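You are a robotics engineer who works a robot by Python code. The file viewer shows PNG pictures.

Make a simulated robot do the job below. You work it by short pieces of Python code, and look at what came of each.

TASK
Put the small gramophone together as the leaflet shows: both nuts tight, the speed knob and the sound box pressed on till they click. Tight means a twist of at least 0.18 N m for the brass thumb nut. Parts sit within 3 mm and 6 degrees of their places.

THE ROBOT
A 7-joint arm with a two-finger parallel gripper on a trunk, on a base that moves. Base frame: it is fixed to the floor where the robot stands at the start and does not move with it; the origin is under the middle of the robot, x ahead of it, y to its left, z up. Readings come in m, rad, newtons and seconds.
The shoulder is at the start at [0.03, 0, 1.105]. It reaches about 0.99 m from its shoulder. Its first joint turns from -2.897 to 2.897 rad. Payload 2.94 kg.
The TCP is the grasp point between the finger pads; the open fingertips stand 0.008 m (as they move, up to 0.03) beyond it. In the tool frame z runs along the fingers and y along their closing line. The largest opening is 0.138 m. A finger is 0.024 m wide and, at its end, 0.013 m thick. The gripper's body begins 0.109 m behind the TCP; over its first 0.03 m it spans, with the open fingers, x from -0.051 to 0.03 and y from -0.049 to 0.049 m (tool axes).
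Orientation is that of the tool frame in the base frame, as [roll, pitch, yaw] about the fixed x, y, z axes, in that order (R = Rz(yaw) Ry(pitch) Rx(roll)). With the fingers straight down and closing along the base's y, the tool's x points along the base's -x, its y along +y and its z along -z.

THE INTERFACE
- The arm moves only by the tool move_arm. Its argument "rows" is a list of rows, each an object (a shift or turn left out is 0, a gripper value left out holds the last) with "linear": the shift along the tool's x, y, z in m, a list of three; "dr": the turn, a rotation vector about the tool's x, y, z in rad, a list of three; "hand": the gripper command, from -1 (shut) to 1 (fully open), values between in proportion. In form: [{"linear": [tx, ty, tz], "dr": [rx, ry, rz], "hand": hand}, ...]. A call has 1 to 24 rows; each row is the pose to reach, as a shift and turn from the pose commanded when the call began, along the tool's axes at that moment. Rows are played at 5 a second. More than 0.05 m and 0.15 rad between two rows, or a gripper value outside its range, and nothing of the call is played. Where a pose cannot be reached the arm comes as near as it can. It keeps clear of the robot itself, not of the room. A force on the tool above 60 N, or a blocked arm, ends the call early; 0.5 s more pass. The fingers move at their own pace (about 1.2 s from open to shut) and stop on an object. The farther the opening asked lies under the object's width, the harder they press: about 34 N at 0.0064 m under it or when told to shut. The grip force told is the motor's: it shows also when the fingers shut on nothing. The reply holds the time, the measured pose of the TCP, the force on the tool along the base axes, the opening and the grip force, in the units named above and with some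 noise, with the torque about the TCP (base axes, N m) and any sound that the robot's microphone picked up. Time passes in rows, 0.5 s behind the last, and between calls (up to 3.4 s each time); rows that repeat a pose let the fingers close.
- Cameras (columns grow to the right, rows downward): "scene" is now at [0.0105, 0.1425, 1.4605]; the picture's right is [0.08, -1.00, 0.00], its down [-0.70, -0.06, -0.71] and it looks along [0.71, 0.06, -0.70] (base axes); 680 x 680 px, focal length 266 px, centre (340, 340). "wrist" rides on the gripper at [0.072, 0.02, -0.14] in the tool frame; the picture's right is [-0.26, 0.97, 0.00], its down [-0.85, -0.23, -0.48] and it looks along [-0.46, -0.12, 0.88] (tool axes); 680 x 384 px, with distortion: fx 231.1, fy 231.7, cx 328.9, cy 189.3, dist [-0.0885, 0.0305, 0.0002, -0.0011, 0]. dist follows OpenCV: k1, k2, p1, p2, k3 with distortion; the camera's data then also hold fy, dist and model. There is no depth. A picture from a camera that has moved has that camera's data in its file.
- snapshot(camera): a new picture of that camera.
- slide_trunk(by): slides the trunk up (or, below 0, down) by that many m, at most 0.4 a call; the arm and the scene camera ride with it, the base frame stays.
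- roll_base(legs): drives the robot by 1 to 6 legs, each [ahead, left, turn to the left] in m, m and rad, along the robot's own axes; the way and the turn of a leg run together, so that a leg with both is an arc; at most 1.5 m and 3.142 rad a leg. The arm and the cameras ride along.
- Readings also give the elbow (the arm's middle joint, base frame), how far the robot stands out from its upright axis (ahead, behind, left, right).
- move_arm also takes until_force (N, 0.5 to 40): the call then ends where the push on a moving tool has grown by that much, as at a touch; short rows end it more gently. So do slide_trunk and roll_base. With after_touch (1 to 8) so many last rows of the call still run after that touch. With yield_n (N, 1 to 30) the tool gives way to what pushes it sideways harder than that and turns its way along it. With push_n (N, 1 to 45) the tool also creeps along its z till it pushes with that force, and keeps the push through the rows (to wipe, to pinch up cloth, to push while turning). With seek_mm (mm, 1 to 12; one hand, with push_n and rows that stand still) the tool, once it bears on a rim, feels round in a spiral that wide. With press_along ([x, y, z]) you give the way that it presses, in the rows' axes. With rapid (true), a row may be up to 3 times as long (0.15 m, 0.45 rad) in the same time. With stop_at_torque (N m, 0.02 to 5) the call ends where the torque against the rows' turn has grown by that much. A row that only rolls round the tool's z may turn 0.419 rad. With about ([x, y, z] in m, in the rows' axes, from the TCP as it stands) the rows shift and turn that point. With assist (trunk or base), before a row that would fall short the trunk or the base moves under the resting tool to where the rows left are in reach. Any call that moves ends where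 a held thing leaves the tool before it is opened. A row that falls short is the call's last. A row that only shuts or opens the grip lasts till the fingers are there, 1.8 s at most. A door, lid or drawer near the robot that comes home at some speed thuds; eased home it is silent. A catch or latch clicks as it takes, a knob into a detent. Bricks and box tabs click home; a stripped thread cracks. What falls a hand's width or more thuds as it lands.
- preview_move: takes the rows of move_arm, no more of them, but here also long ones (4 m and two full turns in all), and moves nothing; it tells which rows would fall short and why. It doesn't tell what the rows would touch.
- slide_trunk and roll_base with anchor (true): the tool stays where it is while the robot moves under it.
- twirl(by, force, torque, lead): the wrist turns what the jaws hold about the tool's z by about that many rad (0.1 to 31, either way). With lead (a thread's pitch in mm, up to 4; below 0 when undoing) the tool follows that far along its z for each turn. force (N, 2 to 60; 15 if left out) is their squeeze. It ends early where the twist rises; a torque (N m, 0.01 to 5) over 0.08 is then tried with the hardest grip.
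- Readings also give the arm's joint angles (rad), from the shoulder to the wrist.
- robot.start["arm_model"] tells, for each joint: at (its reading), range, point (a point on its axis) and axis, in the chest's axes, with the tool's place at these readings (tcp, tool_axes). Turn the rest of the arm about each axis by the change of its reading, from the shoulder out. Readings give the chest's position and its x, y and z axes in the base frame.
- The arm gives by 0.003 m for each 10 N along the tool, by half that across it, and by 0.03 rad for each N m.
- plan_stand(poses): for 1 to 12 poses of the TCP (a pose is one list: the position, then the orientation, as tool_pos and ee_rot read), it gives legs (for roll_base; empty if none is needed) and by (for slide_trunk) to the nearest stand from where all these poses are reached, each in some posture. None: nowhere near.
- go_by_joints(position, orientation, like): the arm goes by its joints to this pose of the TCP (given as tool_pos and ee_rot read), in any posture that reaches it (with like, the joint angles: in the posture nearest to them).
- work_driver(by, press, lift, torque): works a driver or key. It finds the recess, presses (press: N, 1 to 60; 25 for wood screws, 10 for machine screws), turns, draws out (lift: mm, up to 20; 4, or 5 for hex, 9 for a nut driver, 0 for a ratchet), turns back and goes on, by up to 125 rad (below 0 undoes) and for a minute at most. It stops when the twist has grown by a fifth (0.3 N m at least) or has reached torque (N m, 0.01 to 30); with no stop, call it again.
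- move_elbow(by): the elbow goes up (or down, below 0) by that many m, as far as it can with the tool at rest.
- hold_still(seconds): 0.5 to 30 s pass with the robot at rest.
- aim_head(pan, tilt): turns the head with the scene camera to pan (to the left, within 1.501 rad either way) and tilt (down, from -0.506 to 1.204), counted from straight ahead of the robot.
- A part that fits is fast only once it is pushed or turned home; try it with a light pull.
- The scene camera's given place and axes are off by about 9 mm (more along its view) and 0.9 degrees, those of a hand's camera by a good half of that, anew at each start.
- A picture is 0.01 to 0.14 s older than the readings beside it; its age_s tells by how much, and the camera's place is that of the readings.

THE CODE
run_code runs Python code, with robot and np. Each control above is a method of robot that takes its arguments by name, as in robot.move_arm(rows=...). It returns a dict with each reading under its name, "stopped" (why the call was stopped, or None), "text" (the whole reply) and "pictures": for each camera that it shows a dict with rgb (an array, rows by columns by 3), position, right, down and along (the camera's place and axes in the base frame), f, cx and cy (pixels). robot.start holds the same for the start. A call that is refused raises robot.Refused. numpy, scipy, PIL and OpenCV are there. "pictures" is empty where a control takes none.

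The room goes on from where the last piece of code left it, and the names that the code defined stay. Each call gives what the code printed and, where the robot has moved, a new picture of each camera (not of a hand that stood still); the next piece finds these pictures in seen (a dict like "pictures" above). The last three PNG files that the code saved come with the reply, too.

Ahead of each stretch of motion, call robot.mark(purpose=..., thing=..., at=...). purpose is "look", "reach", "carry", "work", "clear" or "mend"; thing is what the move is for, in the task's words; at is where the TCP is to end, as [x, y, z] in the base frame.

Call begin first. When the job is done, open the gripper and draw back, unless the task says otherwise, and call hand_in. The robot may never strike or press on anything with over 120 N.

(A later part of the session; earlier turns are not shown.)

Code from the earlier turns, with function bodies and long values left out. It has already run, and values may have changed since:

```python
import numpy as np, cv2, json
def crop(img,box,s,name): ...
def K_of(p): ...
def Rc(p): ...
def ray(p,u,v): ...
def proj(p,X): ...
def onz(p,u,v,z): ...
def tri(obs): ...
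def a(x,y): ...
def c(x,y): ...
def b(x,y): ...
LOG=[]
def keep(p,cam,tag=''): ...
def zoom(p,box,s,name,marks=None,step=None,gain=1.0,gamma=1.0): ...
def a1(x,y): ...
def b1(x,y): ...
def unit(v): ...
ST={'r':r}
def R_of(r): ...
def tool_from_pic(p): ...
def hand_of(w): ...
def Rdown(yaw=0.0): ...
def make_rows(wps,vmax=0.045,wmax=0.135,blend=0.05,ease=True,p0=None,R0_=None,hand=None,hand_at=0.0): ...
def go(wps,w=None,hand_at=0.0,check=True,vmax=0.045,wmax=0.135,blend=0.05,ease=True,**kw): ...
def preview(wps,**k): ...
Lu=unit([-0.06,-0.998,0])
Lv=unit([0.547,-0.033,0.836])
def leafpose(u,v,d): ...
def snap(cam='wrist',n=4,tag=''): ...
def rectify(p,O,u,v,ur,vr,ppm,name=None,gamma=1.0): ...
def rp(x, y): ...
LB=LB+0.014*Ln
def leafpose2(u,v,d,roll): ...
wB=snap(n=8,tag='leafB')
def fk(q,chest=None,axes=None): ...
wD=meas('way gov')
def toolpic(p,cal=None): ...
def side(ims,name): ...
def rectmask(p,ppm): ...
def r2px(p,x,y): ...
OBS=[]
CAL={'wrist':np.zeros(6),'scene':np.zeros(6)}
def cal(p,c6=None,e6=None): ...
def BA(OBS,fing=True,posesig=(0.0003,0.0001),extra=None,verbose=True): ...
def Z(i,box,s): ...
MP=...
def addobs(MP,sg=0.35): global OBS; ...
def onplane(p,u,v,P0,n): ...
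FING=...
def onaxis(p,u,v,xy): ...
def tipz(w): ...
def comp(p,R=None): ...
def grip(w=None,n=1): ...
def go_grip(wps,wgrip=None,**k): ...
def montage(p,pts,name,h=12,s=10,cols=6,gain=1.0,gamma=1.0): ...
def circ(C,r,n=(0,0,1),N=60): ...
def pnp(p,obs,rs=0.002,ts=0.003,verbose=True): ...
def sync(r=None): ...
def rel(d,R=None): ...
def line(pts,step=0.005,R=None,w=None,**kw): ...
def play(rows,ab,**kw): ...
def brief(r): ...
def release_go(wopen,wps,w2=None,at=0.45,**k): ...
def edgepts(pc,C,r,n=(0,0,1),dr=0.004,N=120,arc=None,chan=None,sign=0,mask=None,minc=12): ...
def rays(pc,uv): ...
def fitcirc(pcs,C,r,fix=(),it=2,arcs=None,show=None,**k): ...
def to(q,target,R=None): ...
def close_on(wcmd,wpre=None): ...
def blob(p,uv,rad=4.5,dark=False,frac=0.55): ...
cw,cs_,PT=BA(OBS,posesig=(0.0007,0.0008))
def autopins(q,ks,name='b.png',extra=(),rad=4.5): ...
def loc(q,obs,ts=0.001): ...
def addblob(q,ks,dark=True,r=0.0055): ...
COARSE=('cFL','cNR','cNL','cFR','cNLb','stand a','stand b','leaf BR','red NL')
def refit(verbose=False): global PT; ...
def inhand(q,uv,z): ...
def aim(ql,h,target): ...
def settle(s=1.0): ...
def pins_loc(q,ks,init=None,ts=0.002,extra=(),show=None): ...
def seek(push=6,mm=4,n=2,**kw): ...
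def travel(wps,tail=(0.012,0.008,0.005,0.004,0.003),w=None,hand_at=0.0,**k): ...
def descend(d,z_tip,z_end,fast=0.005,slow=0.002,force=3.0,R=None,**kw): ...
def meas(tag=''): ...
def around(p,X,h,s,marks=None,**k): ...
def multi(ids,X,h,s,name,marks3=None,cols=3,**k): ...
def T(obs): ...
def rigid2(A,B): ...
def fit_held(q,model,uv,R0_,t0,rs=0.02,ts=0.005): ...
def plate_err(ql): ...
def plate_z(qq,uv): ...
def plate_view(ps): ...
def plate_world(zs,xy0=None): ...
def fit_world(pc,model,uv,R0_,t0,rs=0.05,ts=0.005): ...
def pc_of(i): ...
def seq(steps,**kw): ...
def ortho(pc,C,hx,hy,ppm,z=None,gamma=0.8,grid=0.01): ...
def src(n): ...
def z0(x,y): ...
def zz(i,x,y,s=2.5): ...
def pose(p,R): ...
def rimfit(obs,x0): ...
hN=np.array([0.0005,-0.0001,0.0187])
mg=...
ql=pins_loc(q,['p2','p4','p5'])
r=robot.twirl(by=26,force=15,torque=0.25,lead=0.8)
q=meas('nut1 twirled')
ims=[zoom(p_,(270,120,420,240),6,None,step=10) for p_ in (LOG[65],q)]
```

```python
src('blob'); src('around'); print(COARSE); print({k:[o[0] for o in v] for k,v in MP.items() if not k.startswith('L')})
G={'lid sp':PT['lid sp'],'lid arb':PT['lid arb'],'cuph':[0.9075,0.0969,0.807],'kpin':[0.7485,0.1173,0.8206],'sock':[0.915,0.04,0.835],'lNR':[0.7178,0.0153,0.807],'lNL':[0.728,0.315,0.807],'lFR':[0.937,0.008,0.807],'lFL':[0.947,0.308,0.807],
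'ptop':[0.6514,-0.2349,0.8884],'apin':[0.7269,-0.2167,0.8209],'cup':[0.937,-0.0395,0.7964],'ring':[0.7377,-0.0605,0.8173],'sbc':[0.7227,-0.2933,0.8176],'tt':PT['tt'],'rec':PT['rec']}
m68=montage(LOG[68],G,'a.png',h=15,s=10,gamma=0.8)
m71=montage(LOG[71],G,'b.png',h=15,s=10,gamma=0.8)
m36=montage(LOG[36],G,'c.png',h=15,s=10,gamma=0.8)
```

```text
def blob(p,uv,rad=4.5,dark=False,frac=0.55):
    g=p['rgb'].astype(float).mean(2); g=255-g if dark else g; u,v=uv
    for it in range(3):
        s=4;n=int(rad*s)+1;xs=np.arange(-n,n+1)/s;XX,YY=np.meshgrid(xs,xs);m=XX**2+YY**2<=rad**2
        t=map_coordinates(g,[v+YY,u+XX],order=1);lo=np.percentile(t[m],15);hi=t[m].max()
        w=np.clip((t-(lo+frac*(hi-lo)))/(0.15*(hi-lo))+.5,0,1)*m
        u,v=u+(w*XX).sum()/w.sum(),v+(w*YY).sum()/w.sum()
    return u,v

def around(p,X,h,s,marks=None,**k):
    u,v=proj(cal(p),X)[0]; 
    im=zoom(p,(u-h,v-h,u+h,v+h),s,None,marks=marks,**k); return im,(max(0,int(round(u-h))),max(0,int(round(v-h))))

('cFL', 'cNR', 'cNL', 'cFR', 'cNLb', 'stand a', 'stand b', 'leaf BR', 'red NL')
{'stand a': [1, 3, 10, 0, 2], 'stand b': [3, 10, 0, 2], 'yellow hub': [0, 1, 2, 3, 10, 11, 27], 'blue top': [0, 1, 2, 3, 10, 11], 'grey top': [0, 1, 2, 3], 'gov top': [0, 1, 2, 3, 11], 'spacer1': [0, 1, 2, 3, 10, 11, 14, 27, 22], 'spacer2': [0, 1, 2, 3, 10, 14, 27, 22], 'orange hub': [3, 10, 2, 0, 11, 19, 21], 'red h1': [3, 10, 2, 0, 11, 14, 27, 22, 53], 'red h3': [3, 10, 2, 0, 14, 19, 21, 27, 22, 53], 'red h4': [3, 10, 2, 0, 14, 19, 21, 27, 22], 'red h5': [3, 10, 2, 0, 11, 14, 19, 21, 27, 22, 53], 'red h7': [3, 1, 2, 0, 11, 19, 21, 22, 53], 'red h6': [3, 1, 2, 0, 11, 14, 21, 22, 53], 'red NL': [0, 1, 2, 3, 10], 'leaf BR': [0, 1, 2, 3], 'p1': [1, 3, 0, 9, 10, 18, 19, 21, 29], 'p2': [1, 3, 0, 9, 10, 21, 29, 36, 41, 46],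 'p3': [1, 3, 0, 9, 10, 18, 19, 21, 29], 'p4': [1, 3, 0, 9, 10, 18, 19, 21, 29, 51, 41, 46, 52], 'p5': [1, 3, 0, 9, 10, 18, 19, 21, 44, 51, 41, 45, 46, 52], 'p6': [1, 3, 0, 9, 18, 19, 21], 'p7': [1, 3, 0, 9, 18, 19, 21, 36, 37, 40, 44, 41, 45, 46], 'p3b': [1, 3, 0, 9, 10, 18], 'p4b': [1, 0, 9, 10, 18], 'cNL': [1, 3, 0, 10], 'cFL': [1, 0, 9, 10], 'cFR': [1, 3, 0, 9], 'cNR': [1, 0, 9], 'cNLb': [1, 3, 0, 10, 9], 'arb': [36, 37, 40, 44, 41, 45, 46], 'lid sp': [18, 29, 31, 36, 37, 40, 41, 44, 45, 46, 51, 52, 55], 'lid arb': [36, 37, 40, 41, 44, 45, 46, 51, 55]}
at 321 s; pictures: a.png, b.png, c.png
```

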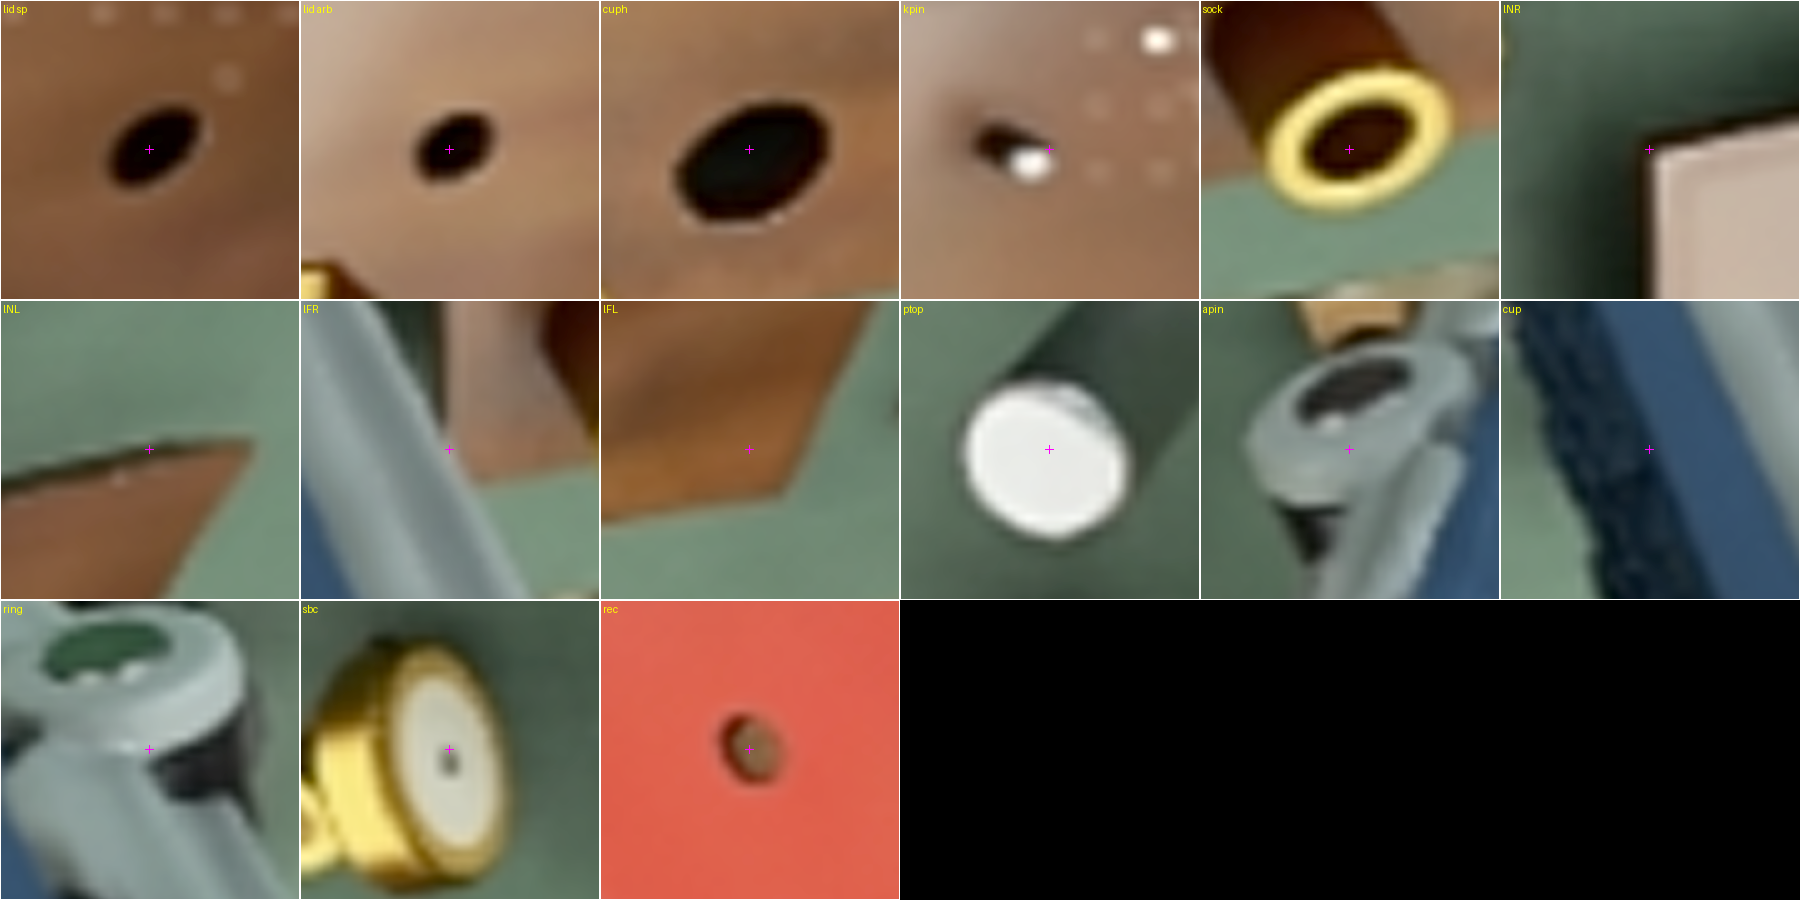

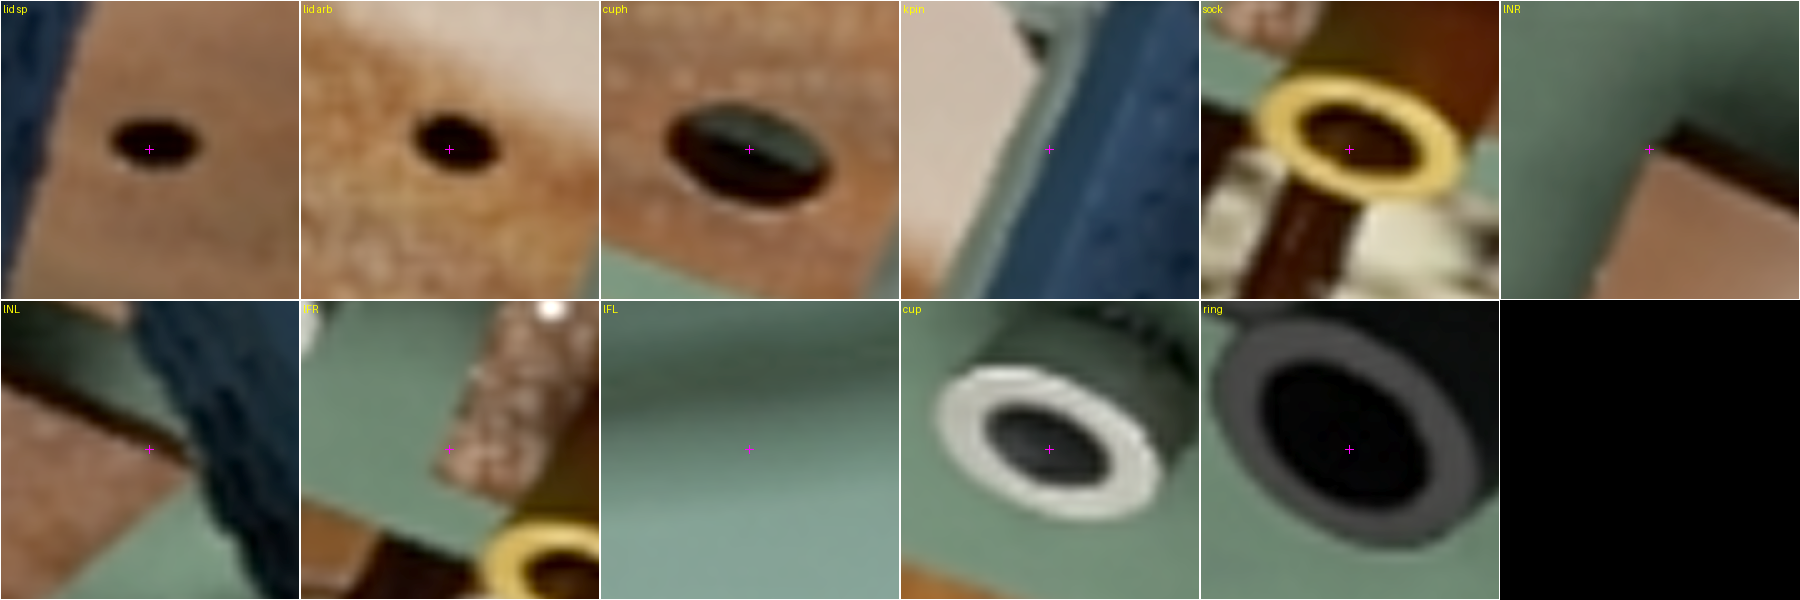

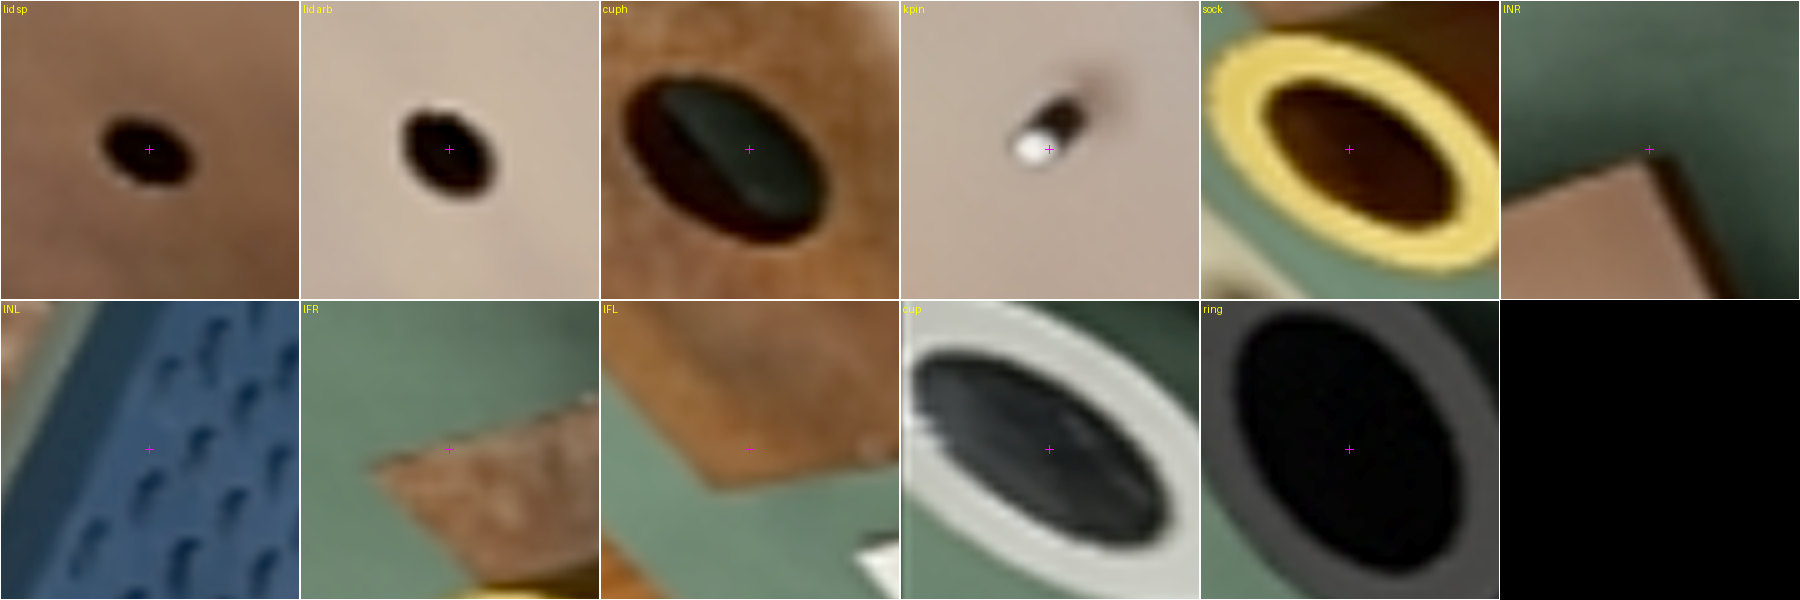

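```python
NEW={}
def put(m,**kv):
    for k,xy in kv.items():
        k=k.replace('_',' '); NEW.setdefault(k,[]); o=m(k,*xy); NEW[k]=[x for x in NEW[k] if x[0]!=o[0]]+[o]
put(m68,lid_sp=(154,146),lid_arb=(454,147),cuph=(752,162),kpin=(1031,163),sock=(1359,140),lNR=(1654,155),lNL=(254,443),lFL=(783,496),ptop=(1046,459),sbc=(449,762),rec=(753,749))
put(m71,lid_sp=(155,143),lid_arb=(456,143),cuph=(749,155),sock=(1360,138),lNR=(1654,151),lFR=(431,470),cup=(1047,444),ring=(1345,434))
put(m36,cuph=(726,160),kpin=(1034,148),sock=(1361,154),lNR=(1641,163),lFR=(366,470),lFL=(712,492),cup=(1040,449),ring=(1349,444))
G2=dict(G); 
for k in ('p2','p4','p5','p7','arb'): G2[k]=PT[k]
m69=montage(LOG[69],G2,'a.png',h=15,s=10,gamma=0.8)
m74=montage(LOG[74],G2,'b.png',h=15,s=10,gamma=0.8)
m73=montage(LOG[73],G2,'c.png',h=15,s=10,gamma=0.8)
```

```text
at 321 s; pictures: a.png, b.png, c.png
```

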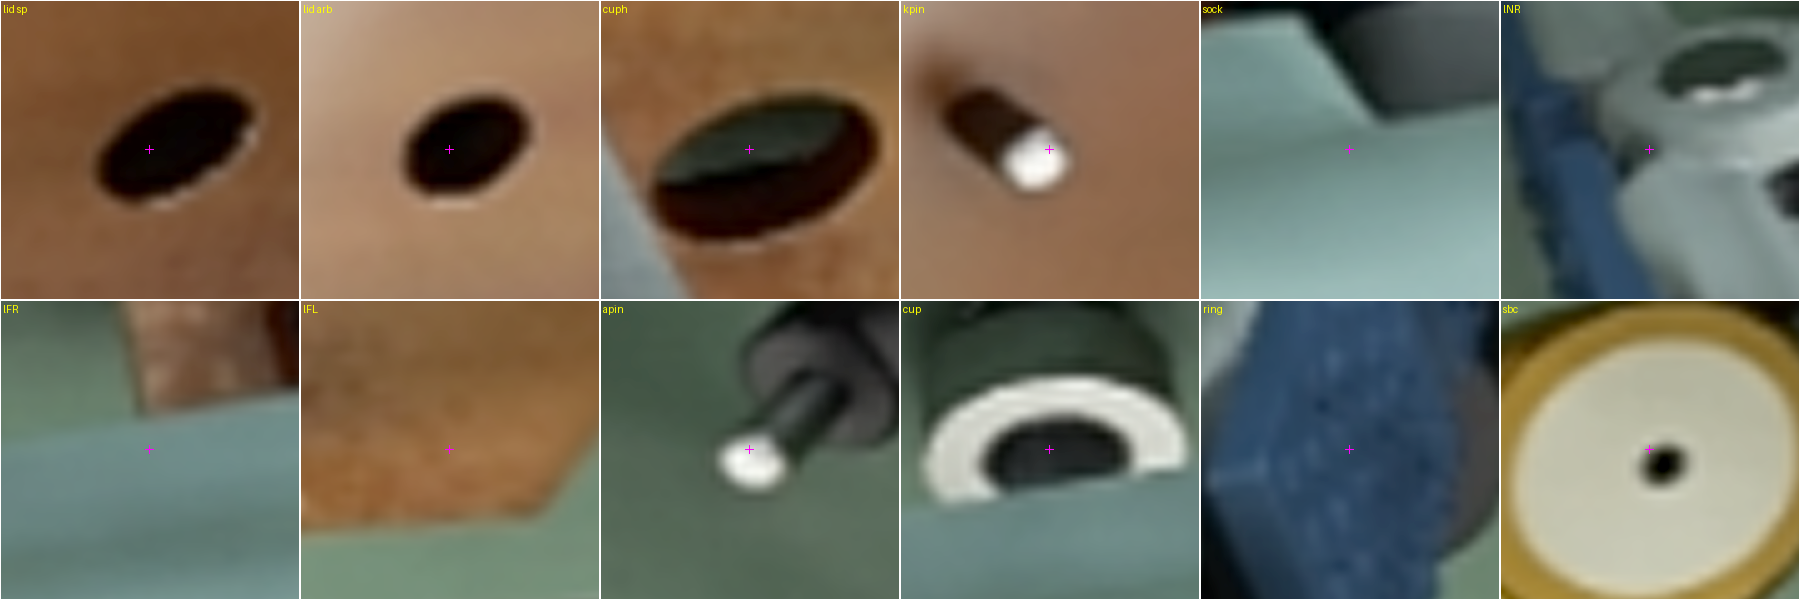

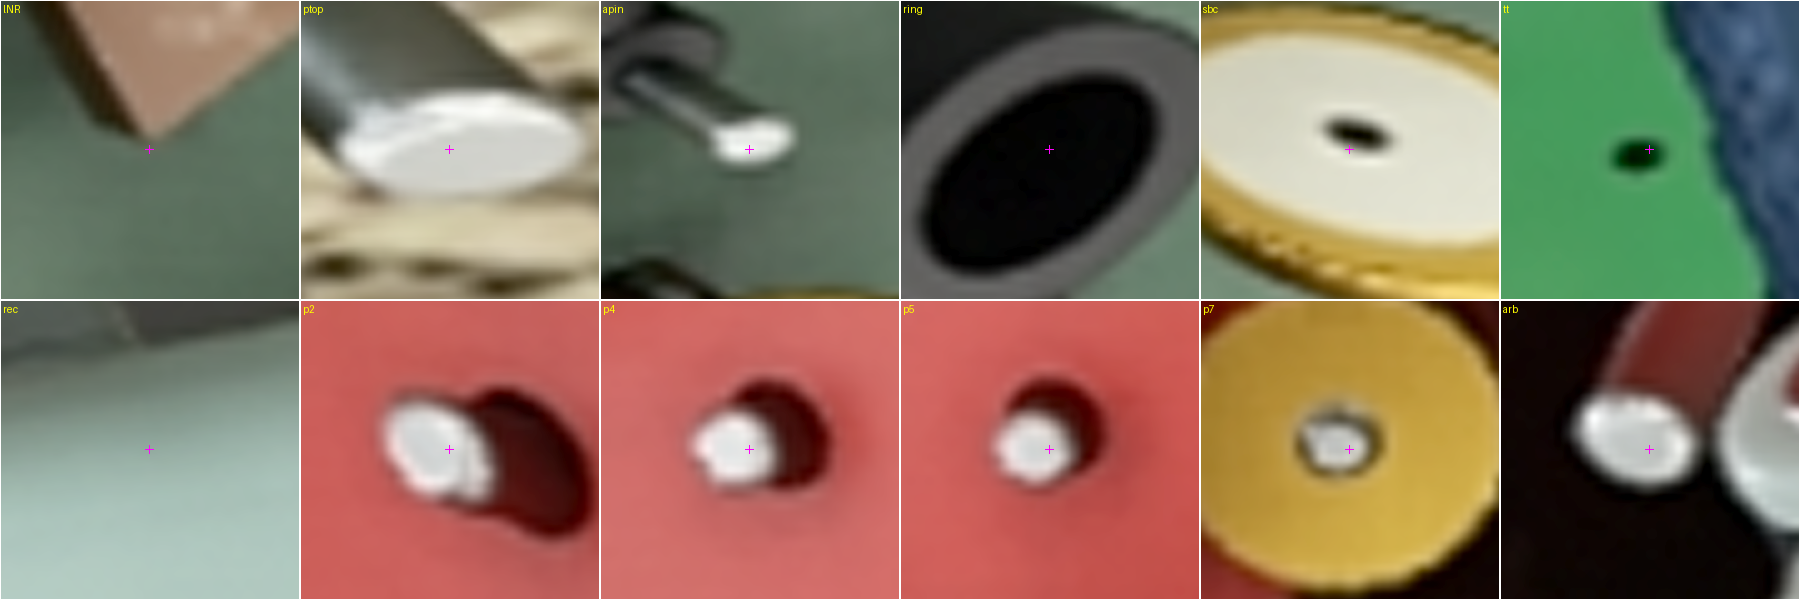

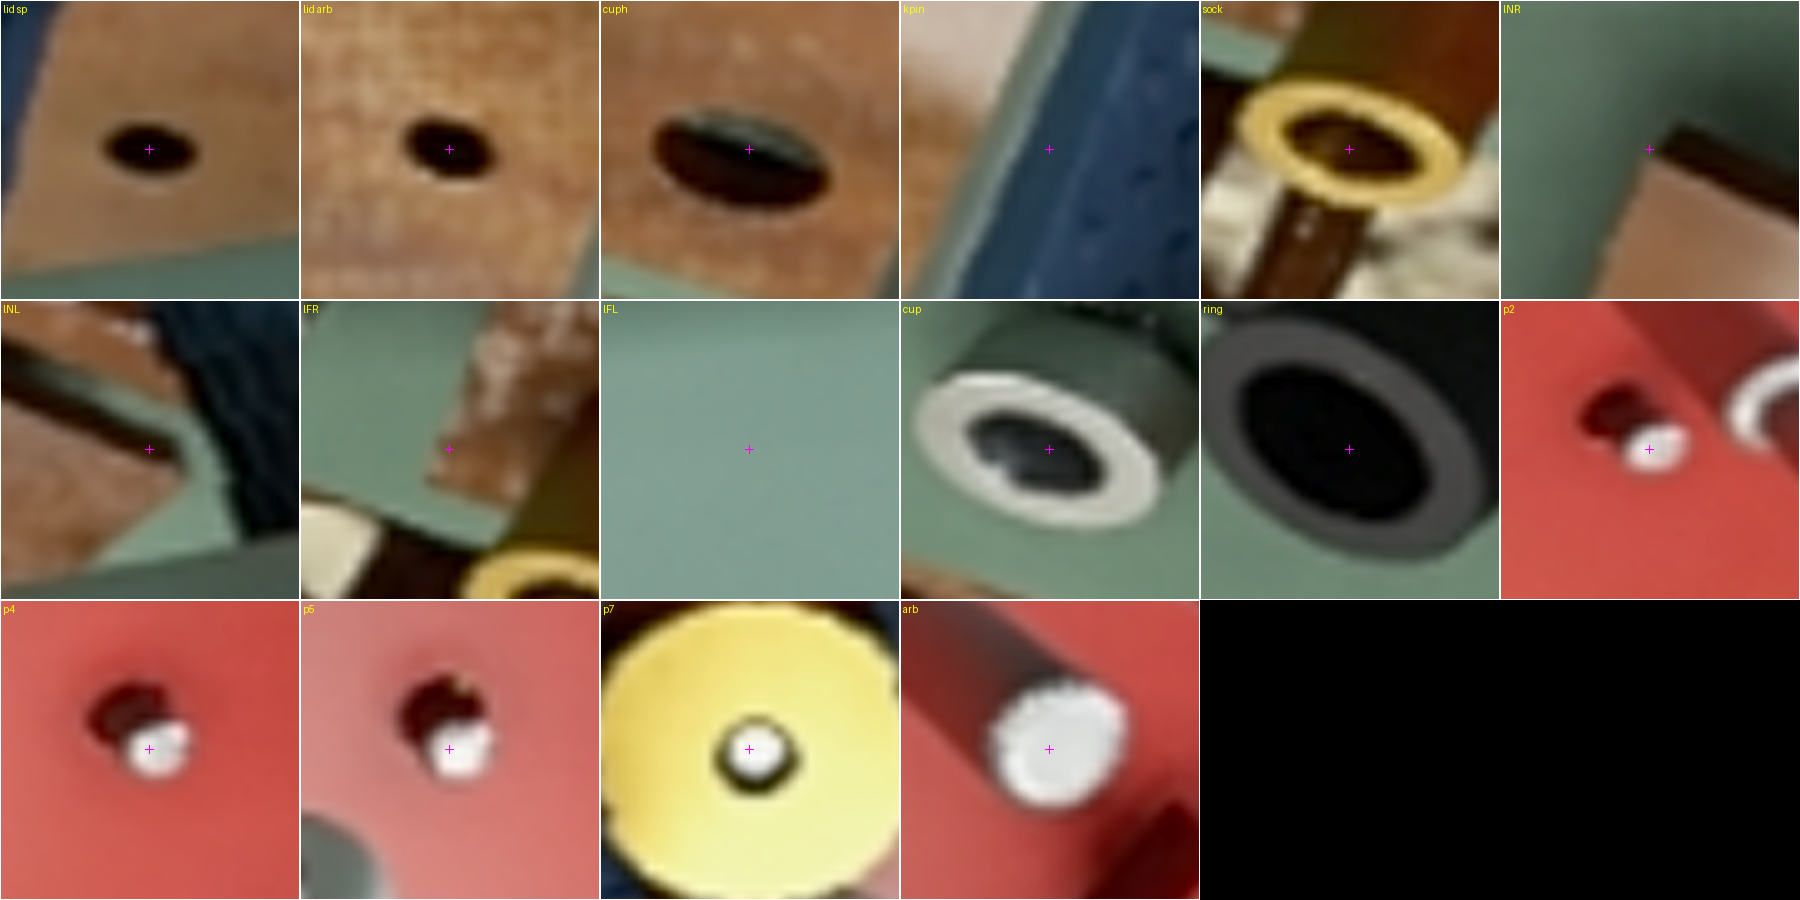

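```python
put(m69,lid_sp=(175,146),lid_arb=(466,146),cuph=(766,167),kpin=(1036,162),lFL=(541,517),apin=(752,464),sbc=(1663,465))
put(m74,lNR=(151,144),ptop=(472,155),apin=(756,141),ring=(1039,174),sbc=(1357,135),tt=(1637,156),p2=(431,446),p4=(732,449),p5=(1032,449),p7=(1337,447),arb=(1634,446))
put(m73,lid_sp=(151,149),lid_arb=(450,150),cuph=(742,160),sock=(1353,145),lNR=(1650,157),lNL=(187,478),lFR=(423,483),cup=(1036,452),ring=(1335,443),p2=(1656,450),p4=(158,750),p5=(459,751),p7=(756,750),arb=(1058,748))
NEW.setdefault('p2',[]).append(mg('p2',371,105));NEW['p4'].append(mg('p4',613,107));NEW['p5'].append(mg('p5',855,107));NEW['arb'].append(mg('arb',1333,103))
G3={'spt':[0.5475,0.2573,0.905],'sps':[0.5475,0.2573,0.8775]}
for k in ('tt','rec','ptop','apin','ring','sbc','cup','kpin','sock','cuph','lid sp','lid arb','lNR','lNL','lFR','lFL'): G3[k]=G[k]
m61=montage(LOG[61],G3,'a.png',h=15,s=10,gamma=0.8)
for k in ('p2','p4','p5','p7','arb'): G3[k]=PT[k]
m65=montage(LOG[65],G3,'b.png',h=15,s=10,gamma=0.8)
m67=montage(LOG[67],G3,'c.png',h=7,s=20,gamma=0.8,cols=7)
```

```text
at 321 s; pictures: a.png, b.png, c.png
```

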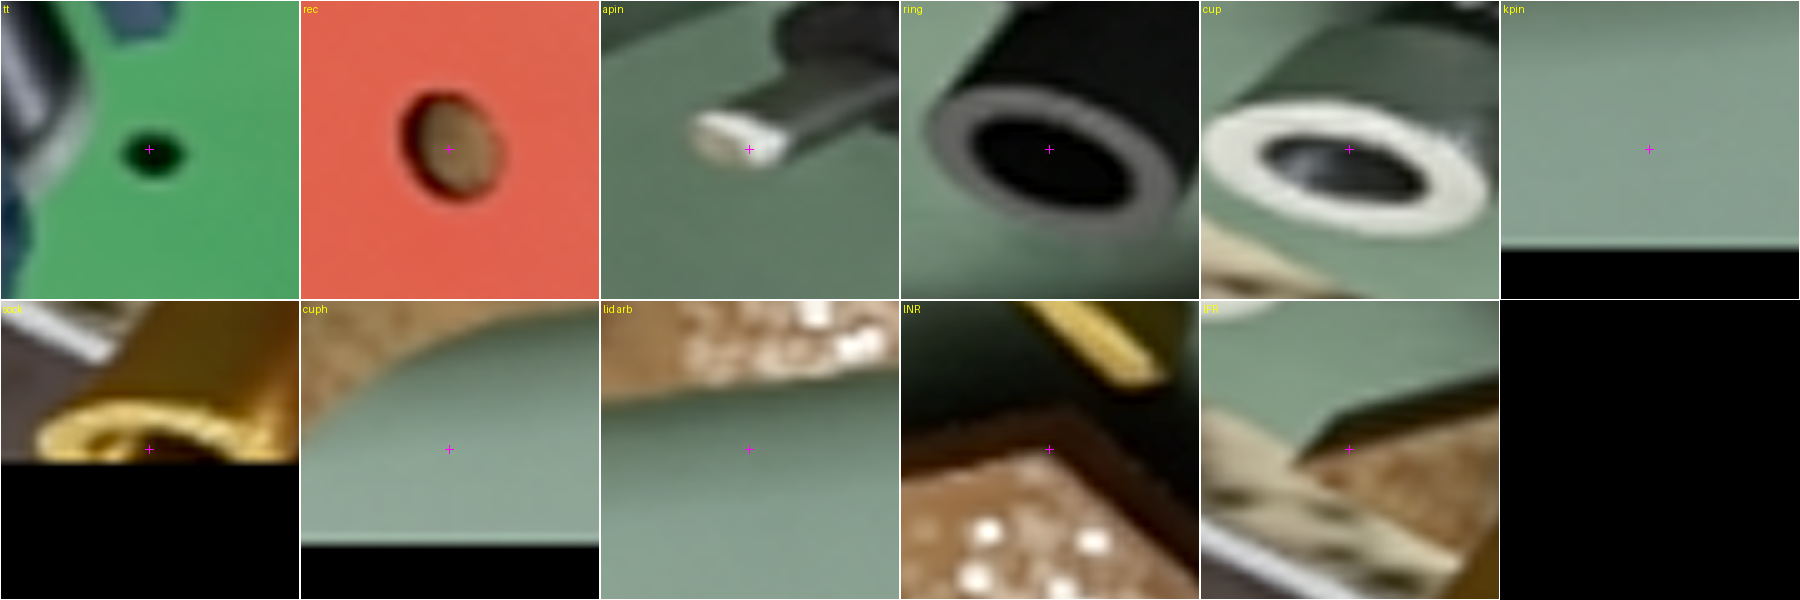

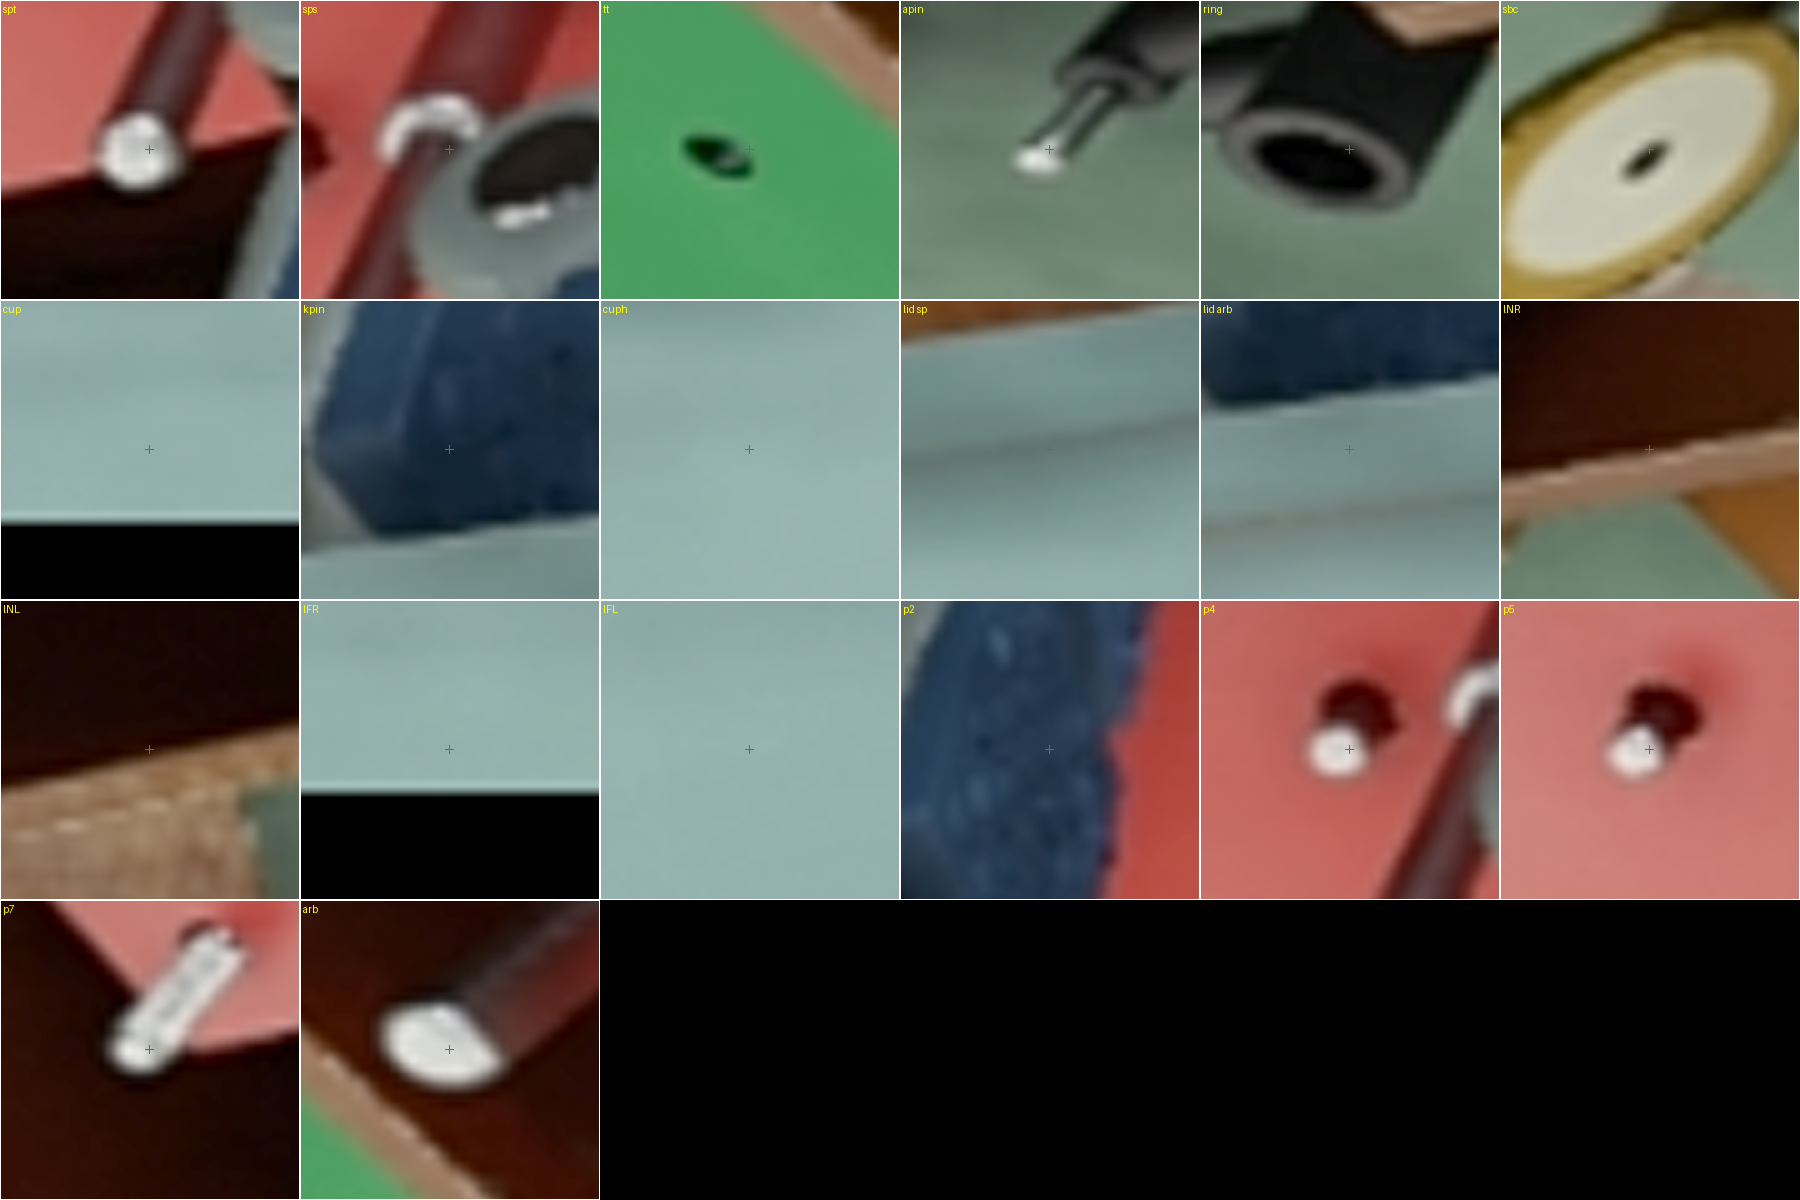

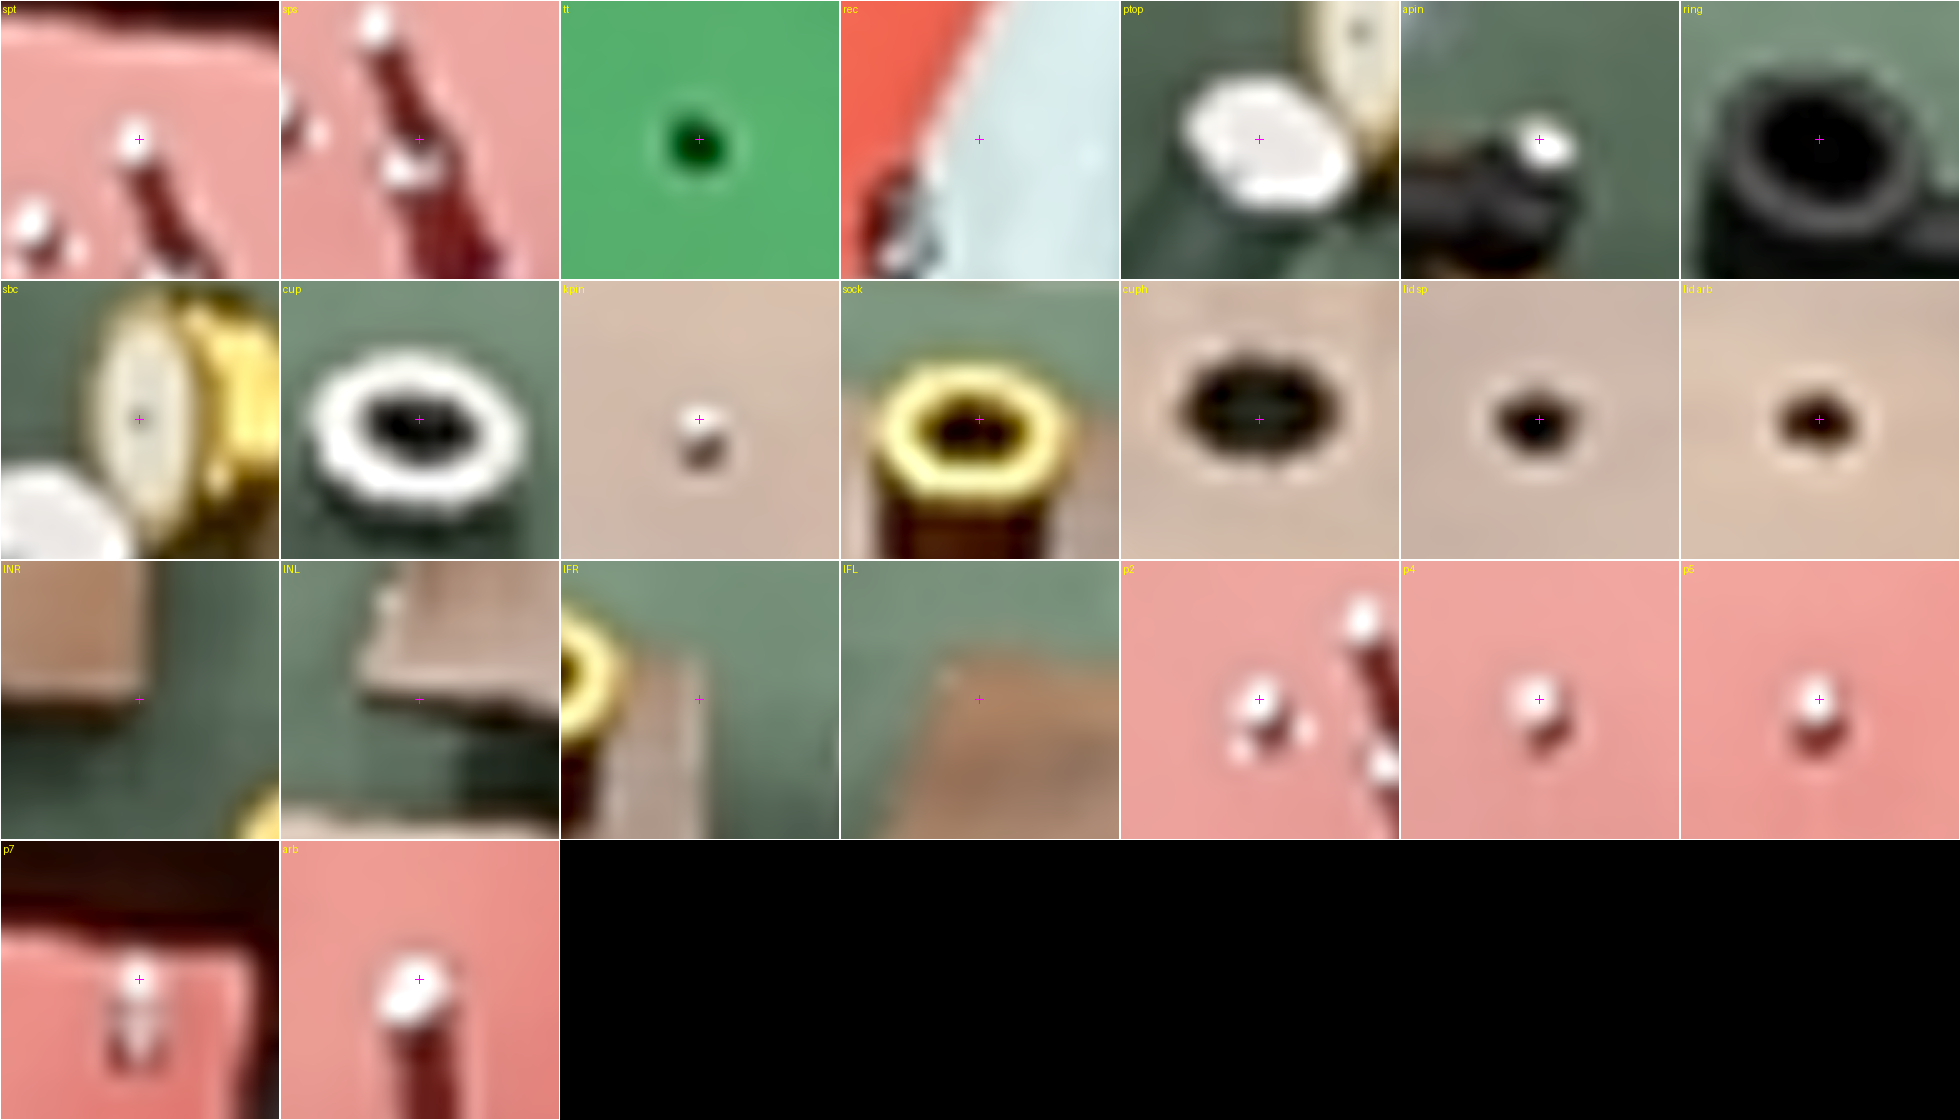

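```python
put(m61,tt=(154,155),rec=(453,147),apin=(733,141),ring=(1052,163),cup=(1345,169),lNR=(1038,450),lFR=(1290,467))
put(m65,spt=(134,155),tt=(717,157),apin=(1038,159),ring=(1317,164),sbc=(1646,161),p4=(1338,752),p5=(1635,753),p7=(139,1051),arb=(437,1045))
put(m67,spt=(134,142),tt=(697,145),ptop=(1267,141),apin=(1545,144),ring=(1822,148),sbc=(142,419),cup=(418,429),kpin=(700,419),sock=(973,430),cuph=(1258,409),lid_sp=(1537,423),lid_arb=(1818,423),p2=(1259,702),p4=(1535,700),p5=(1815,700),p7=(138,980),arb=(414,988))
NEW['spt']+=[zz(71,1247,592),zz(74,152,200)]
NEW['ptop'].append(zz(24,198,844));NEW['apin'].append(zz(24,404,793));NEW['sbc'].append(zz(24,314,801));NEW['tt'].append(zz(24,435,470));NEW['rec'].append(zz(24,118,537))
for k,v in NEW.items():
    MP[k]=[o for o in MP.get(k,[]) if o[0] not in [x[0] for x in v]]+v
from scipy.sparse import lil_matrix
def BA2(posesig=(0.0007,0.0008),fixcal=False,verbose=True):
    global OBS
    addobs({k:v for k,v in MP.items() if k in COARSE},sg=1.0);addobs({k:v for k,v in MP.items() if k not in COARSE},sg=0.3)
    names=sorted({o[1] for o in OBS});names=[n for n in names if sum(o[1]==n for o in OBS)>=2];ni={n:i for i,n in enumerate(names)}
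    O=[o for o in OBS if o[1] in ni]
    ids=sorted({o[0] for o in O});ii={n:i for i,n in enumerate(ids)}
    X0=np.array([PT[n] if n in PT else tri([(cal(LOG[o[0]]),o[2],o[3]) for o in O if o[1]==n])[0] for n in names])
    by={i:[o for o in O if o[0]==i] for i in ids}
    by={i:(np.array([ni[o[1]] for o in v]),np.array([o[2:4] for o in v]),np.array([o[4] for o in v])) for i,v in by.items()}
    x=np.r_[CAL['wrist'],CAL['scene'],np.zeros(6*len(ids)),X0.ravel()];off=12+6*len(ids);tp=toolpic(wD);n=len(x)
    for it in range(8):
        H=np.zeros((n,n));g=np.zeros(n);X=x[off:].reshape(-1,3);info=[]
        for i in ids:
            p=LOG[i];co=0 if p['cam']=='wrist' else 6;k,uv,sg=by[i];eo=12+6*ii[i];c6=x[co:co+6]+x[eo:eo+6]
            pc=cal(p,c6);u0=proj(pc,X[k]);res=((u0-uv)/sg[:,None]);w=1/(1+(res**2).sum(1)/2)**.25;J=np.zeros((len(k),2,n))
            for j in range(6):
                e=np.zeros(6);e[j]=1e-6;dd=(proj(cal(p,c6+e),X[k])-u0)/1e-6;J[:,:,co+j]=dd;J[:,:,eo+j]=dd
            for j in range(3):
                e=np.zeros(3);e[j]=1e-6;J[np.arange(len(k)),:,off+3*k+j]=(proj(pc,X[k]+e)-u0)/1e-6
            J=(J*(w/sg)[:,None,None]).reshape(-1,n);H+=J.T@J;g+=J.T@(res*w[:,None]).ravel();info.append((i,k,res*sg[:,None]))
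        sp=np.r_[[.01]*3+[.005]*3+[.015]*3+[.009]*3,np.tile([posesig[0]]*3+[posesig[1]]*3,len(ids))]
        H[np.arange(off),np.arange(off)]+=1/sp**2;g[:off]+=x[:off]/sp**2
        for P,uv,sg in FING:
            u0=proj(cal(tp,x[:6]),P)[0];J=np.zeros((2,6))
            for j in range(6):
                e=np.zeros(6);e[j]=1e-6;J[:,j]=(proj(cal(tp,x[:6]+e),P)[0]-u0)/1e-6/sg
            H[:6,:6]+=J.T@J;g[:6]+=J.T@((u0-uv)/sg)
        if fixcal: H[np.arange(12),np.arange(12)]+=1e16
        x=x-np.linalg.solve(H,g)
    sd=np.sqrt(np.diag(np.linalg.inv(H)))
    print('cal change',np.round((x[:12]-np.r_[CAL['wrist'],CAL['scene']])*1e3,2))
    CAL['wrist'],CAL['scene']=x[:6].copy(),x[6:12].copy()
    for nm,X in zip(names,x[off:].reshape(-1,3)): PT[nm]=X.copy(); SD[nm]=sd[off+3*ni[nm]:off+3*ni[nm]+3]
    for i in ids: E6[i]=x[12+6*ii[i]:18+6*ii[i]].copy()
    if verbose:
        for i,k,res in info:
            if i>=verbose: print(i,len(k),'rms',np.round(np.sqrt((res**2).mean()),2),'worst',names[k[np.abs(res).max(1).argmax()]],np.round(np.abs(res).max(),1),np.round(E6[i]*1e3,1))
SD={};E6={}
import time;t0=time.time();BA2(verbose=24);print(time.time()-t0)
def pcb(i): return cal(LOG[i],None,E6.get(i))
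for k in list(NEW)+['p1','p3']: print(k,np.round(PT[k],4),np.round(SD[k]*1e3,2))
```

```text
cal change [ 0.81  0.21  0.47  0.07  0.41 -0.02 -0.38  0.34 -0.36 -0.38 -0.52  0.08]
24 5 rms 0.2 worst apin 0.4 [-0.4 -0.  -0.   0.4  0.4 -0.5]
27 7 rms 0.07 worst red h3 0.2 [-0.   0.1  0.   0.6 -0.1  0.3]
29 5 rms 0.19 worst p1 0.6 [-0.  -0.   0.1 -0.8 -0.1  0.5]
31 1 rms 0.07 worst lid sp 0.1 [-0.  -0.2 -0.1 -0.5  0.3 -0.6]
36 13 rms 0.15 worst lFR 0.5 [ 0.3  0.4  0.2  0.5 -0.5 -0.2]
37 4 rms 0.1 worst arb 0.1 [ 0.1 -0.1  0.2 -0.3  0.   0.1]
40 4 rms 0.1 worst arb 0.2 [-0.1  0.2 -0.2  0.3 -0.1  0.7]
41 7 rms 0.19 worst arb 0.5 [-0.3 -0.1 -0.3  0.  -0.4  0.1]
44 5 rms 0.11 worst lid arb 0.2 [-0.   0.3 -0.3  0.  -0.1  0.2]
45 5 rms 0.16 worst arb 0.3 [ 0.2 -0.   0.3  0.  -0.   0.5]
46 7 rms 0.15 worst lid arb 0.3 [ 0.2 -0.3  0.7  0.2 -0.2  0.8]
51 4 rms 0.07 worst lid sp 0.1 [ 0.  -0.  -0.  -0.1  0.1 -0.2]
52 3 rms 0.13 worst lid sp 0.2 [-0.2 -0.4 -0.1 -0.1  0.7 -1. ]
53 5 rms 0.08 worst red h1 0.2 [ 0.1 -0.1 -0.1 -0.7 -0.2  0. ]
55 2 rms 0.07 worst lid sp 0.1 [ 0.1  0.3  0.1  0.7 -0.3  0.6]
61 7 rms 0.18 worst lNR 0.5 [-0.1  0.3 -0.2  0.1  0.4 -0.2]
65 9 rms 0.17 worst spt 0.4 [ 0.7  0.7  0.1  0.8 -0.1  0.2]
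67 17 rms 0.11 worst apin 0.3 [ 0.1  0.1 -0.2  0.1 -0.2  0.1]
68 11 rms 0.14 worst ptop 0.3 [ 0.1 -0.3 -0.1 -0.3 -0.2  0. ]
69 7 rms 0.12 worst apin 0.2 [ 0.1 -0.5  0.7 -0.9 -0.1  1.1]
71 13 rms 0.17 worst lFR 0.4 [-0.4 -0.4  0.1 -0.8  1.  -0. ]
73 14 rms 0.12 worst lFR 0.3 [-0.3  0.1 -0.6 -0.2 -0.2  0.1]
74 12 rms 0.17 worst tt 0.4 [ 0.1  0.3  0.2  0.5 -0.   0.2]
2.132274627685547
lid sp [0.8356 0.206  0.8076] [0.52 0.3  0.64]
lid arb [0.8061 0.091  0.8073] [0.54 0.28 0.68]
cuph [0.91   0.0968 0.8077] [1.27 0.45 1.  ]
kpin [0.7525 0.1174 0.8163] [0.91 0.7  1.29]
sock [0.9118 0.0406 0.8358] [1.24 0.39 0.93]
lNR [0.7184 0.0156 0.8077] [0.41 0.33 0.69]
lNL [0.7303 0.3239 0.8079] [1.02 1.67 1.36]
lFL [0.9577 0.314  0.8092] [2.13 1.91 1.4 ]
ptop [ 0.6524 -0.2358  0.8891] [0.46 0.73 0.65]
sbc [ 0.725  -0.2949  0.8164] [0.55 0.91 0.74]
rec [ 0.5072 -0.2505  0.8055] [0.43 0.59 0.76]
lFR [0.9449 0.0066 0.8087] [1.22 0.44 0.88]
cup [ 0.9315 -0.0391  0.8004] [1.07 0.45 0.85]
ring [ 0.7347 -0.0601  0.8202] [0.42 0.4  0.64]
apin [ 0.7281 -0.2174  0.8207] [0.48 0.57 0.65]
tt [ 0.5151 -0.0514  0.8115] [0.34 0.45 0.63]
p2 [0.5651 0.2855 0.8509] [0.23 0.26 0.56]
p4 [0.5621 0.2225 0.8507] [0.22 0.24 0.55]
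p5 [0.5602 0.1755 0.8506] [0.22 0.24 0.56]
p7 [0.5768 0.1132 0.8587] [0.23 0.25 0.56]
arb [0.5173 0.142  0.8974] [0.24 0.25 0.56]
spt [0.5475 0.2579 0.9058] [0.26 0.29 0.56]
p1 [0.5371 0.326  0.8589] [0.25 0.28 0.61]
p3 [0.5474 0.2574 0.8285] [0.26 0.29 0.65]
at 321 s; pictures: none, as the robot has not moved
```

```python
P=[pcb(i) for i in (36,68,71,73)]
so=fitcirc(P,PT['sock'],0.0145,chan=[1,1,-1],sign=-1,dr=0.003,show='a.png')
si=fitcirc(P,PT['sock'],0.009,chan=[1,1,0],sign=1,dr=0.003,show='b.png')
P=[pcb(i) for i in (36,68,69,70)]
ch=fitcirc(P[:3],PT['cuph'],0.011,chan=[1,0,0],sign=1,dr=0.004)
sh=fitcirc(P[:3],PT['lid sp'],0.0065,chan=[1,0,0],sign=1,dr=0.003)
ah=fitcirc(P[:3],PT['lid arb'],0.005,chan=[1,0,0],sign=1,dr=0.003)
Rl,tl=rigid2(np.array([PT['lid sp'][:2],PT['lid arb'][:2]]),np.array([PT['spt'][:2],PT['arb'][:2]]))[:2] if False else (None,None)
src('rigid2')
v1=PT['lid sp']-PT['lid arb'];v2=PT['spt']-PT['arb'];print(np.linalg.norm(v1[:2]),np.linalg.norm(v2[:2]),np.degrees(np.arctan2(v1[1],v1[0])),np.degrees(np.arctan2(v2[1],v2[0])))
for k1,k2 in [('lNR','lNL'),('lFR','lFL'),('lNR','lFR'),('cNR','cNL'),('cFR','cFL'),('cNR','cFR')]:
    v=PT[k2]-PT[k1];print(k1,k2,np.linalg.norm(v[:2]),np.degrees(np.arctan2(v[1],v[0])))
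zoom(LOG[36],(30,120,190,230),10,'c.png',step=10,gamma=0.8)
```

```text
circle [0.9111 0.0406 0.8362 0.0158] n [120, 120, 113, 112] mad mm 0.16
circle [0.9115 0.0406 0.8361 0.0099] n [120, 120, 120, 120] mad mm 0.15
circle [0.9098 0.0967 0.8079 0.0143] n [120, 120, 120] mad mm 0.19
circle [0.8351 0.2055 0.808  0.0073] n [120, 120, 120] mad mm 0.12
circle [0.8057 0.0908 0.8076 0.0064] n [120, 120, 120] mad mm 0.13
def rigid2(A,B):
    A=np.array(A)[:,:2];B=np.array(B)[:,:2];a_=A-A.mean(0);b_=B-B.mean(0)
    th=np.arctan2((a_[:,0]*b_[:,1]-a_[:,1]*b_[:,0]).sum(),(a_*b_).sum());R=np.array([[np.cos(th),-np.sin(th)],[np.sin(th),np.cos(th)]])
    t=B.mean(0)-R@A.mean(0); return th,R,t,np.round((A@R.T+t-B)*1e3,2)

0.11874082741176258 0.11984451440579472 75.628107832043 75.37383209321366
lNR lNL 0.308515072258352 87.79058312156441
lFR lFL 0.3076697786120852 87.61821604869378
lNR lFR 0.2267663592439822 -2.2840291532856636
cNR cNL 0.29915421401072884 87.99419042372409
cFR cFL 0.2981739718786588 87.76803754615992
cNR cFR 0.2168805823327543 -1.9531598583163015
at 321 s; pictures: a.png, b.png, c.png
```

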